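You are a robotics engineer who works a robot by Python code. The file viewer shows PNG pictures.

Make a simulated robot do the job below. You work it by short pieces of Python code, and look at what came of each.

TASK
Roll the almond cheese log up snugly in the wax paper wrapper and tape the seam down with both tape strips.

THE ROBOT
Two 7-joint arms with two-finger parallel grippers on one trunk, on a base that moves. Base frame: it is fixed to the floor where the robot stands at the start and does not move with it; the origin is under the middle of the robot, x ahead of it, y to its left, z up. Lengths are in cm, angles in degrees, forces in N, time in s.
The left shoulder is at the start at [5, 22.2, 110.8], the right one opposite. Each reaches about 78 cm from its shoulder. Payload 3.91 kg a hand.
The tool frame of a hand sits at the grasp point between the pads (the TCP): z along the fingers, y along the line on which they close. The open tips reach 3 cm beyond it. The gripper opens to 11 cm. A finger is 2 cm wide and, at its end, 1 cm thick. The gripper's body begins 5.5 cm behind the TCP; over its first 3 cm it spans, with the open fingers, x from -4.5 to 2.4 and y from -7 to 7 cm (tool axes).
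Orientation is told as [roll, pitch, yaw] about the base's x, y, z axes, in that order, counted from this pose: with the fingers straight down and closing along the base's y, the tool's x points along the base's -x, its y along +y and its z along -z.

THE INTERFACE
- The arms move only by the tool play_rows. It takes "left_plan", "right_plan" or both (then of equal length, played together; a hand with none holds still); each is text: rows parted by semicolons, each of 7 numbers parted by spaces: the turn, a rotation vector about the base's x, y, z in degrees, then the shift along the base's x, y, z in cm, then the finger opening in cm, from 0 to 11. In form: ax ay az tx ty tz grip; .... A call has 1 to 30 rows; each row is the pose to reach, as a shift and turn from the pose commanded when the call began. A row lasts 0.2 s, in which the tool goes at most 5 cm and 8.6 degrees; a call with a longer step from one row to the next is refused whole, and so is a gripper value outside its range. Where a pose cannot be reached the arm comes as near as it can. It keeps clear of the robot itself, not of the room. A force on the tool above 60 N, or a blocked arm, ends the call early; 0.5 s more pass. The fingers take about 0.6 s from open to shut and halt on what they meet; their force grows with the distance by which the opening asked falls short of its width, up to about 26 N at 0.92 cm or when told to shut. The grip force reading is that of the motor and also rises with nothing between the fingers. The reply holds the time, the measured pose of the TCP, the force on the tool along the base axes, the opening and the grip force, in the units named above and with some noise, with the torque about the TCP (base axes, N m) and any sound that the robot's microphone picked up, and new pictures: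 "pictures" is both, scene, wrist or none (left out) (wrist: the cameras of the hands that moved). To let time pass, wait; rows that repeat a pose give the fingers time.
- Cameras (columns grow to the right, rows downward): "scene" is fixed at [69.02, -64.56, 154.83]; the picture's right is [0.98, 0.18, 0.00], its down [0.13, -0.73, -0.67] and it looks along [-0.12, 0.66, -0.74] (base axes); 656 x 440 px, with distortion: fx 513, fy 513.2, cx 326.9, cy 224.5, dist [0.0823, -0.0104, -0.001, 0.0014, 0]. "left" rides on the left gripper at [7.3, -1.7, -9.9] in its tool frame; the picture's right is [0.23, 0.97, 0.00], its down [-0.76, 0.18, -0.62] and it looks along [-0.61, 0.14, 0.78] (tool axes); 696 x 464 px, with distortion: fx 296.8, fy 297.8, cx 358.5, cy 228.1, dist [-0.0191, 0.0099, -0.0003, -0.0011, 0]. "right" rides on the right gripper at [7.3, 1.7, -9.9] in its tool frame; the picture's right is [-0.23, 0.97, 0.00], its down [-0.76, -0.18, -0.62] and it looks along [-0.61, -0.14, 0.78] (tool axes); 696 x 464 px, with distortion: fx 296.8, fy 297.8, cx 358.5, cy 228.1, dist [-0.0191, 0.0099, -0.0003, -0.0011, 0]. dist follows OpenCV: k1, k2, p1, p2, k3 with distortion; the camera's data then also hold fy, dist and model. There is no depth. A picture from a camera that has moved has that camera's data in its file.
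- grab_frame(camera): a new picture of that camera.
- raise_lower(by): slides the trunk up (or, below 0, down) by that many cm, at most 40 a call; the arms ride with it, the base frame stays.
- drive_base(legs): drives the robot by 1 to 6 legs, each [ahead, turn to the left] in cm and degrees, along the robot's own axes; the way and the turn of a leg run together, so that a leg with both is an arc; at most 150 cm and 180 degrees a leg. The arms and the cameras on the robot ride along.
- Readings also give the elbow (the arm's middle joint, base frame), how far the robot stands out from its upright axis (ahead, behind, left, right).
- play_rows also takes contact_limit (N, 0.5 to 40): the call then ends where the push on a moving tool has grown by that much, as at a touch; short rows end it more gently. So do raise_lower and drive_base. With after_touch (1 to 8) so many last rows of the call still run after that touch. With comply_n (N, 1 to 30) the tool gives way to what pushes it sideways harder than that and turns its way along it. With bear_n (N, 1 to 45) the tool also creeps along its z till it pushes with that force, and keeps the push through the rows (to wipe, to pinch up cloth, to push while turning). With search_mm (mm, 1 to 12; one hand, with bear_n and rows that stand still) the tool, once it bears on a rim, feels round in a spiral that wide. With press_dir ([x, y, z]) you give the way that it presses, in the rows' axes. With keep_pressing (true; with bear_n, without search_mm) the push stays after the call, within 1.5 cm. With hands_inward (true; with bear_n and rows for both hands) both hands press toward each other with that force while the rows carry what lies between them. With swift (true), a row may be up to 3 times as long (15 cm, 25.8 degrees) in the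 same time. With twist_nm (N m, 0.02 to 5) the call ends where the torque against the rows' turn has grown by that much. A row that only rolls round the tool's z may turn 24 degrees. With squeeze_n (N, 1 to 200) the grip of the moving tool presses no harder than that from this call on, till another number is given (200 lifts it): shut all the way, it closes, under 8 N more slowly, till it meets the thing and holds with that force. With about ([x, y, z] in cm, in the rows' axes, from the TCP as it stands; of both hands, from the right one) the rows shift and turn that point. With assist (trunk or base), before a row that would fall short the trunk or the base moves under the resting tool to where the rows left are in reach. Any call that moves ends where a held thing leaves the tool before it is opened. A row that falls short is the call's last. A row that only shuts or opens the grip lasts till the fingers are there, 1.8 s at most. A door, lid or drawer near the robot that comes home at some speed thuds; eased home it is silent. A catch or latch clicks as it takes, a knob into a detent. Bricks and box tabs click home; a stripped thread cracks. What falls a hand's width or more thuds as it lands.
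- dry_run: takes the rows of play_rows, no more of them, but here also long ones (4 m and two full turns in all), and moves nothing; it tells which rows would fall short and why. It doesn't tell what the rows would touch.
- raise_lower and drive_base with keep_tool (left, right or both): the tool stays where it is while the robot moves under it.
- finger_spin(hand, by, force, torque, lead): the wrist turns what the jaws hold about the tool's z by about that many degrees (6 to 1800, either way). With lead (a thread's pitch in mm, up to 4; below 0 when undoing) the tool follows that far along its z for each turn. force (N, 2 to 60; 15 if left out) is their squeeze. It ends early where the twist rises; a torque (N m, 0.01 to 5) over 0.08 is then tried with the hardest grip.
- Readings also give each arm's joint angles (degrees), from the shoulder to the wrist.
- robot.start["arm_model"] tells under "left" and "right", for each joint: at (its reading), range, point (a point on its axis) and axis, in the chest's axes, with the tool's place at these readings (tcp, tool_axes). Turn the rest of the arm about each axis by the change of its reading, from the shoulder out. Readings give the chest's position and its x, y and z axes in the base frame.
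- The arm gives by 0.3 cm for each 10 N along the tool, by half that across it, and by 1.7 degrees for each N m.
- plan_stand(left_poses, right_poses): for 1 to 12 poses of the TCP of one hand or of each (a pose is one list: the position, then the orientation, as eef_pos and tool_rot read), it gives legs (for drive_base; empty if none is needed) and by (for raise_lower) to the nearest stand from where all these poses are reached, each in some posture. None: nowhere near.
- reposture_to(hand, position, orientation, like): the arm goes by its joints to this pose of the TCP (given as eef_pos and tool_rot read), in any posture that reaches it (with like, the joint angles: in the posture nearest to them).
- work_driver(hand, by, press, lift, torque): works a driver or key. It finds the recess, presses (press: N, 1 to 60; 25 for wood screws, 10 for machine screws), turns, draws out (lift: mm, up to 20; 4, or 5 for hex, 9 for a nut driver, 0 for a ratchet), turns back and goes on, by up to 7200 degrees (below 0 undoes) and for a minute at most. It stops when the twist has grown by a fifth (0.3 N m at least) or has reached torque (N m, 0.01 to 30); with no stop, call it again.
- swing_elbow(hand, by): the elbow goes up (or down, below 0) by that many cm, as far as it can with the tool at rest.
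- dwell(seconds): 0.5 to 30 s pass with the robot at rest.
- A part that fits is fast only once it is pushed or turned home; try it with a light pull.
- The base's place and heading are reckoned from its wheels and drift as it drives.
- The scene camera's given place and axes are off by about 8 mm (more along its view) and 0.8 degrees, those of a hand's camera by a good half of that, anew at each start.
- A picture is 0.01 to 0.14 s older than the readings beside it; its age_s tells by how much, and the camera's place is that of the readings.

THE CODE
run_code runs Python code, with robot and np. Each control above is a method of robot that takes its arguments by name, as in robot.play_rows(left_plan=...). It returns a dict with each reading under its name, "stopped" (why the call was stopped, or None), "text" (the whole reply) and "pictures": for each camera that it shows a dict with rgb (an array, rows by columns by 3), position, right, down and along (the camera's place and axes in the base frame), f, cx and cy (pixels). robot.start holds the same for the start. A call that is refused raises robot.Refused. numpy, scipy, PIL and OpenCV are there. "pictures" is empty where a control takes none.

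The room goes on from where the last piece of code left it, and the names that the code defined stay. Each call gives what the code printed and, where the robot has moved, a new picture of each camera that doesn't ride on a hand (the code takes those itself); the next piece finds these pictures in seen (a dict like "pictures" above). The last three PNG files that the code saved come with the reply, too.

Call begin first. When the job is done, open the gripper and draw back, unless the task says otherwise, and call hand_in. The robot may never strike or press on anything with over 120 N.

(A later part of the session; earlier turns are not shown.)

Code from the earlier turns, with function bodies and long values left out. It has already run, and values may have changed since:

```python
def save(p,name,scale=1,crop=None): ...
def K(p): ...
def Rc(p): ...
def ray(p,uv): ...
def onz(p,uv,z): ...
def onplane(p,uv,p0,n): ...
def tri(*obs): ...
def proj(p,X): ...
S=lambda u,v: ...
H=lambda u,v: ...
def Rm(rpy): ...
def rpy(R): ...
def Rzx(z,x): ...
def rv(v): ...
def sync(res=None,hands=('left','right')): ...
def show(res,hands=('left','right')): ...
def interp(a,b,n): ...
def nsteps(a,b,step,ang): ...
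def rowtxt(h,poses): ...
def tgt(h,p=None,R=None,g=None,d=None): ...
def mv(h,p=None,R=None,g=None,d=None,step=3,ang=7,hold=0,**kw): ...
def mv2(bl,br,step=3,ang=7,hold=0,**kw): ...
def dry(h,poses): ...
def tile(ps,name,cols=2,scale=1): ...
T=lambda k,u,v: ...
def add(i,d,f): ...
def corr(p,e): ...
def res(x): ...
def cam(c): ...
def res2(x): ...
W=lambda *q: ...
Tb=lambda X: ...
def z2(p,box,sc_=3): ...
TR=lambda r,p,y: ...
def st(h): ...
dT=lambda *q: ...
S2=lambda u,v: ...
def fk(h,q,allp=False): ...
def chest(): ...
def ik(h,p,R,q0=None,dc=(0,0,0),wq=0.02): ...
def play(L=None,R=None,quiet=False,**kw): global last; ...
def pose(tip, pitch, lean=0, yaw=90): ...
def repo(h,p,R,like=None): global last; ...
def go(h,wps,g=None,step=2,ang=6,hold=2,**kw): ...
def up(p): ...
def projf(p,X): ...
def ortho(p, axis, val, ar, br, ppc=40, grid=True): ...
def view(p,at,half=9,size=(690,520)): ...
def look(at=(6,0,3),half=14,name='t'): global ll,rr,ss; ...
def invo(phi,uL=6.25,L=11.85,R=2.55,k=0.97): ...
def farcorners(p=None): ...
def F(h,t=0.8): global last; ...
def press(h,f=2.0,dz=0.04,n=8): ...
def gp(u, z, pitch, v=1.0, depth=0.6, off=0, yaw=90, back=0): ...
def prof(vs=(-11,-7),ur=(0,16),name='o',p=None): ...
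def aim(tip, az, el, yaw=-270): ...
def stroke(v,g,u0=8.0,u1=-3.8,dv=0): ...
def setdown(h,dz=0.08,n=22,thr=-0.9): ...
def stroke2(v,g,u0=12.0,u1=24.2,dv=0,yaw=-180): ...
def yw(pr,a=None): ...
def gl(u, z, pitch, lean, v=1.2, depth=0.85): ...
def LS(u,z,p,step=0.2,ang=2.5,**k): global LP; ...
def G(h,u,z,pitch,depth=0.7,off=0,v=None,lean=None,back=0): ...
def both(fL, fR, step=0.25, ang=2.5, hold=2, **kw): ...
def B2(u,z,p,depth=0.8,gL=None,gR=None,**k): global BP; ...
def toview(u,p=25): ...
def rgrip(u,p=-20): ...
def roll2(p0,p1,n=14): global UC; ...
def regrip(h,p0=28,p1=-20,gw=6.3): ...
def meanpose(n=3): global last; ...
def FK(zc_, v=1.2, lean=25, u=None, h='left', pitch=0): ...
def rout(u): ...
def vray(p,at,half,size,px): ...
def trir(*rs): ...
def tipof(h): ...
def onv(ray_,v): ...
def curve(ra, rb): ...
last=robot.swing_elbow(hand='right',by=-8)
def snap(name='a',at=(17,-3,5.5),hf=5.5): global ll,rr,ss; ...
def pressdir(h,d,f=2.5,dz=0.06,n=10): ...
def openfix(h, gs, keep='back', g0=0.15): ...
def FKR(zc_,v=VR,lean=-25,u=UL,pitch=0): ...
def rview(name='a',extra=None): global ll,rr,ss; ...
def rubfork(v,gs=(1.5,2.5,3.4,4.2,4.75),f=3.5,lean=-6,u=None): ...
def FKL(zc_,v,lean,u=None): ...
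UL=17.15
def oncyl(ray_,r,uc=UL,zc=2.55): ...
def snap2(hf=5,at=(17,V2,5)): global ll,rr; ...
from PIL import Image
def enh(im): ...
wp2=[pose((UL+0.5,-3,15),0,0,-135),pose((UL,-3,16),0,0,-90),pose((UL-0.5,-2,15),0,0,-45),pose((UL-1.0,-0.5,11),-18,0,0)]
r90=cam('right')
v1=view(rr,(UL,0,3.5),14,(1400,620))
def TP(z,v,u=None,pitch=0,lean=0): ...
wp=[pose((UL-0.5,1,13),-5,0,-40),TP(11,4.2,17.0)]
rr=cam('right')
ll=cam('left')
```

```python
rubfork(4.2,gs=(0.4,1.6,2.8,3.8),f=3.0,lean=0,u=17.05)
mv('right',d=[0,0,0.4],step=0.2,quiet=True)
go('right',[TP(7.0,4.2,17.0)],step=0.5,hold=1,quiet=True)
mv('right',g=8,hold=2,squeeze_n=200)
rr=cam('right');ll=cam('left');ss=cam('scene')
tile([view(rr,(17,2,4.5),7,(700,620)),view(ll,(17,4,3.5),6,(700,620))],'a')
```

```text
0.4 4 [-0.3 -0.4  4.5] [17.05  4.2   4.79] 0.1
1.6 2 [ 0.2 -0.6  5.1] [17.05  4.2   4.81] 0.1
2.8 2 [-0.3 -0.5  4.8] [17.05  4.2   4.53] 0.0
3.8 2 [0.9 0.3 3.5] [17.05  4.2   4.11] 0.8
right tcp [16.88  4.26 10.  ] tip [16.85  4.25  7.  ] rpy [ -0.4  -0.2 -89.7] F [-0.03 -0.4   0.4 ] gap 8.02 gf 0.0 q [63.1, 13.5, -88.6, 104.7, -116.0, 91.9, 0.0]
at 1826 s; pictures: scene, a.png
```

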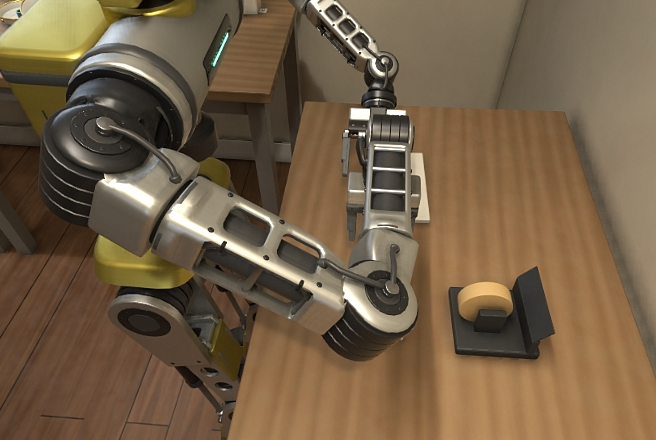

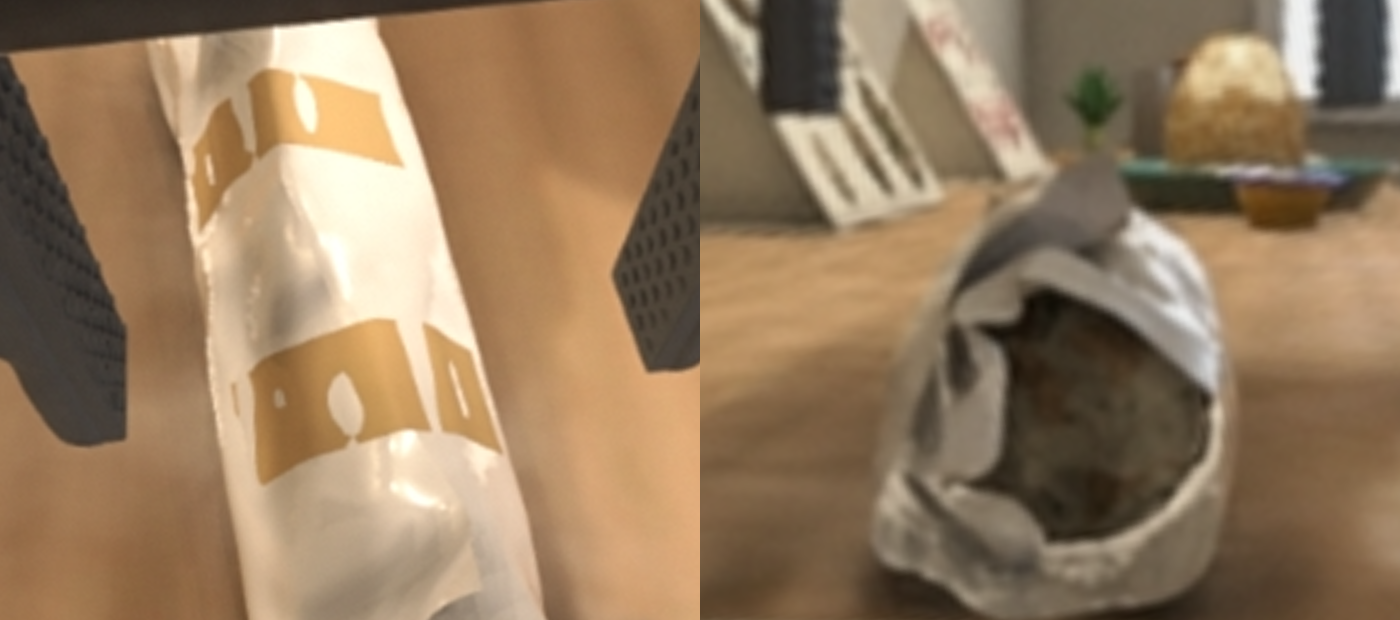

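```python
wp=[TP(16,2,17.0),pose((15,-10,20),0,-10,-70),pose((12,-26,22),0,-15,-45)]
wl=[pose((UL-2,22,14),0,55,270),pose((UL-4,30,22),0,45,260)]
dry('right',[list(w)+[11] for w in wp]);dry('left',[list(w)+[11] for w in wl])
go('right',[list(wp[0])+[11]],step=1.5,hold=2,squeeze_n=200,quiet=True)
go('right',[list(pose((17,-4,15),0,0,-90))+[11]],step=1.5,hold=2,squeeze_n=200,quiet=True)
rtop=cam('right')
tile([view(rtop,(17,-6,3.5),9,(700,620)),view(cam('left'),(17,4,3.5),6,(700,620))],'b')
```

```text
every row is in reach
every row is in reach
at 1830 s; pictures: scene, b.png
```

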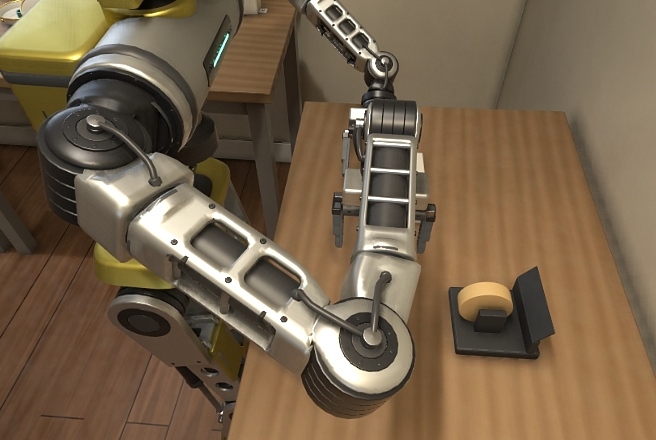

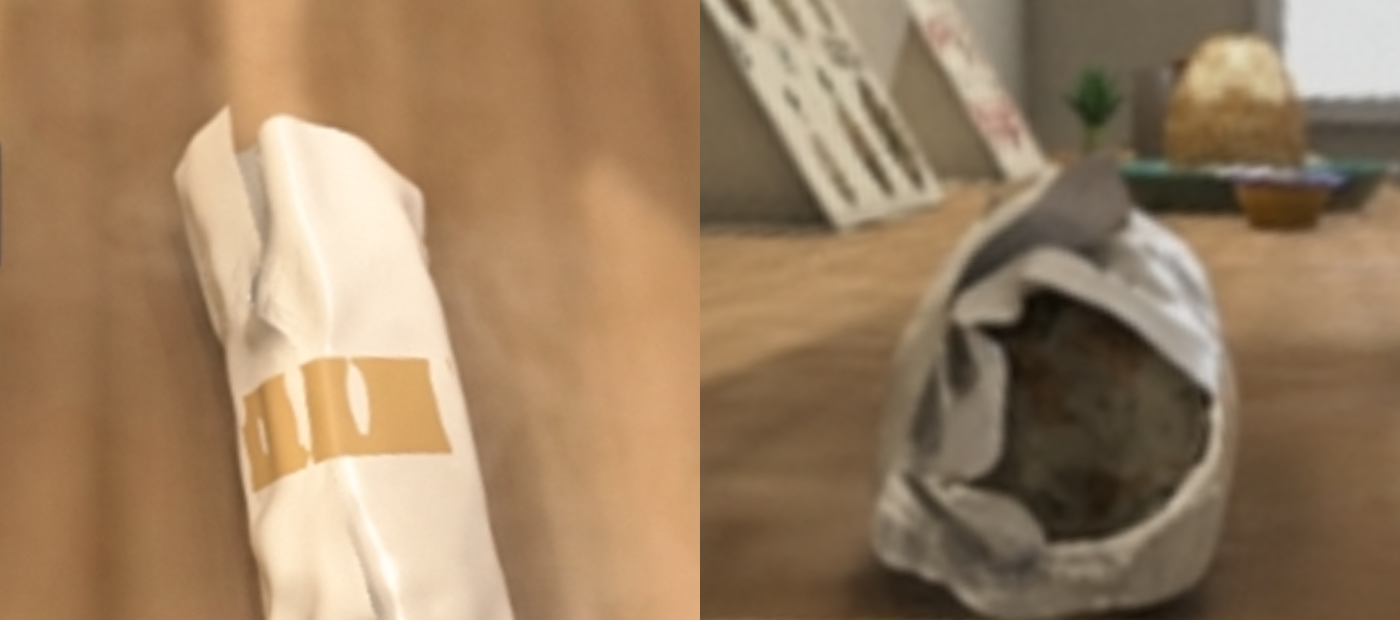

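```python
go('right',[list(w)+[11] for w in wp[1:]],step=2,hold=1,squeeze_n=200)
go('left',[list(w)+[11] for w in wl],step=2,hold=1,squeeze_n=200)
s1=cam('scene')
last=robot.dwell(seconds=30);print(last['text'][:600])
s2=cam('scene');ll=cam('left');rr=cam('right')
tile([view(s1,(UL,0,3),14,(700,620)),view(s2,(UL,0,3),14,(700,620)),view(ll,(UL,0,3),12,(700,620)),view(rr,(UL,0,3),14,(700,620))],'a')
s0=robot.start['pictures']['scene']['rgb']
Image.fromarray(np.hstack([s0,s2['rgb']])).save('b.png')
```

```text
right tcp [ 11.87 -26.8   24.91] tip [ 11.85 -26.03  22.01] rpy [ 10.3  10.7 -43.9] F [-1.15 -0.5   0.  ] gap 11.02 gf 0.0 q [66.2, 94.2, -64.2, 135.5, -75.9, 80.7, -94.5]
left tcp [13.15 32.17 24.32] tip [13.14 30.05 22.2 ] rpy [   9.9  -44.1 -104.4] F [ 1.   -0.09 -0.3 ] gap 11.01 gf 0.0 q [27.3, 105.4, -46.0, 122.3, -37.8, 58.9, 78.9]
clock: 1865.8
left_eef_pos: [59.97, 20.72, 104.29]
left_tool_rot: [9.8, -44.1, -99.4]
left_wrist_force: [0.2, 0.9, 0.9]
left_mean force: [0.01, -0.05, -0.03]
left_ft_torque: [-0.03, 0.01, -0.03]
left_finger_gap: 11.01
left_grip_force: 0.0
left_joint angles: [27.3, 105.3, -45.9, 122.3, -37.9, 58.9, 79.0]
left_elbow: [32.53, 40.29, 128.5]
right_eef_pos: [63.75, -38.11, 104.92]
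right_tool_rot: [10.4, 10.6, -39.1]
right_wrist_force: [0.5, 0.5, -0.3]
right_mean force: [-0.02, 0.04, -0.01]
right_ft_torque: [-0.01, -0.04, 0.0]
right_finger_gap: 11.02
right_grip_force: 0.0
right_joint angles: [66.2, 9
at 1866 s; pictures: scene, a.png, b.png
```

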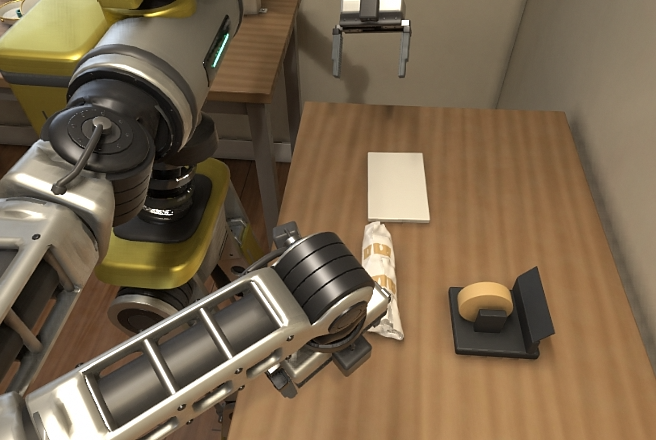

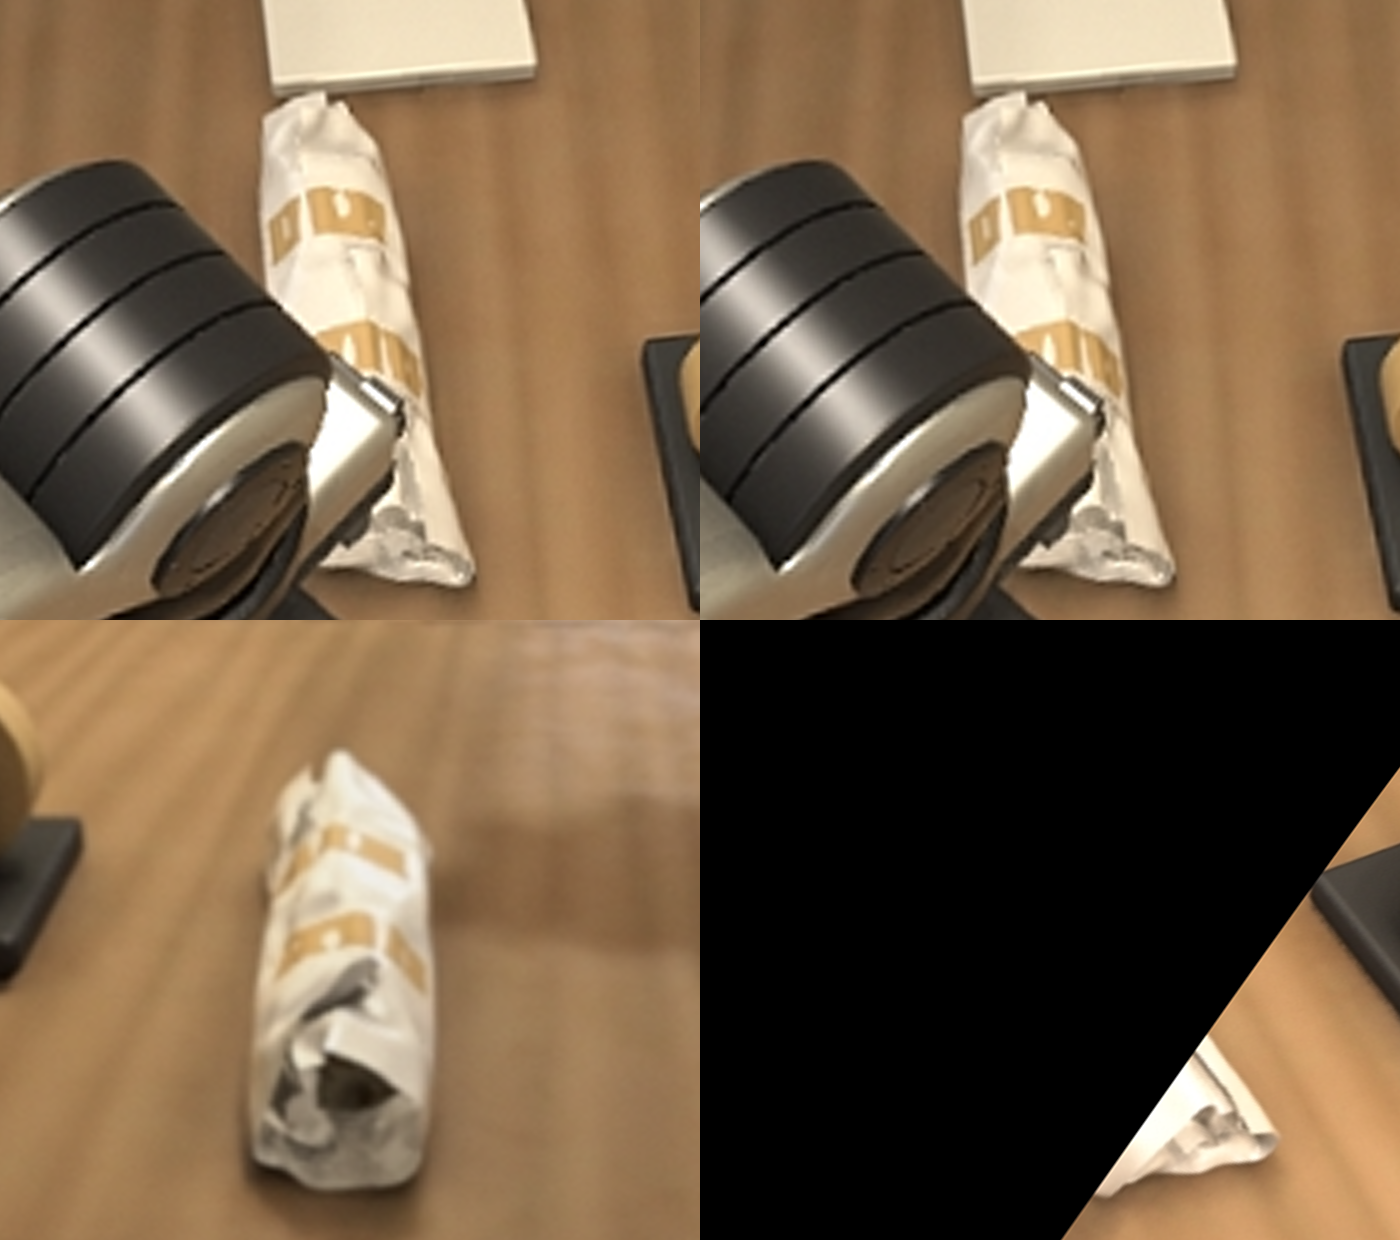

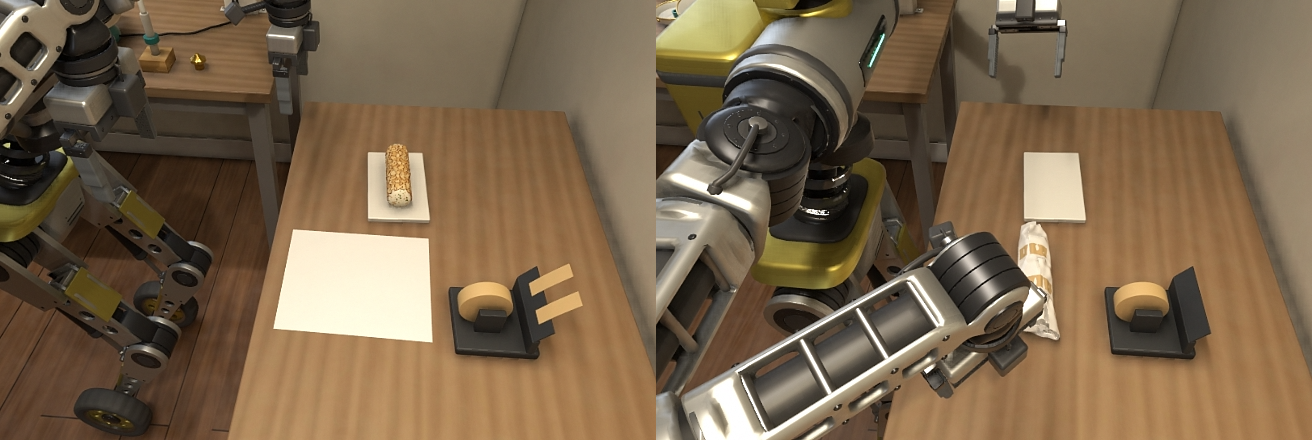

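Request:
hand_in()

```text
Handed in.
```

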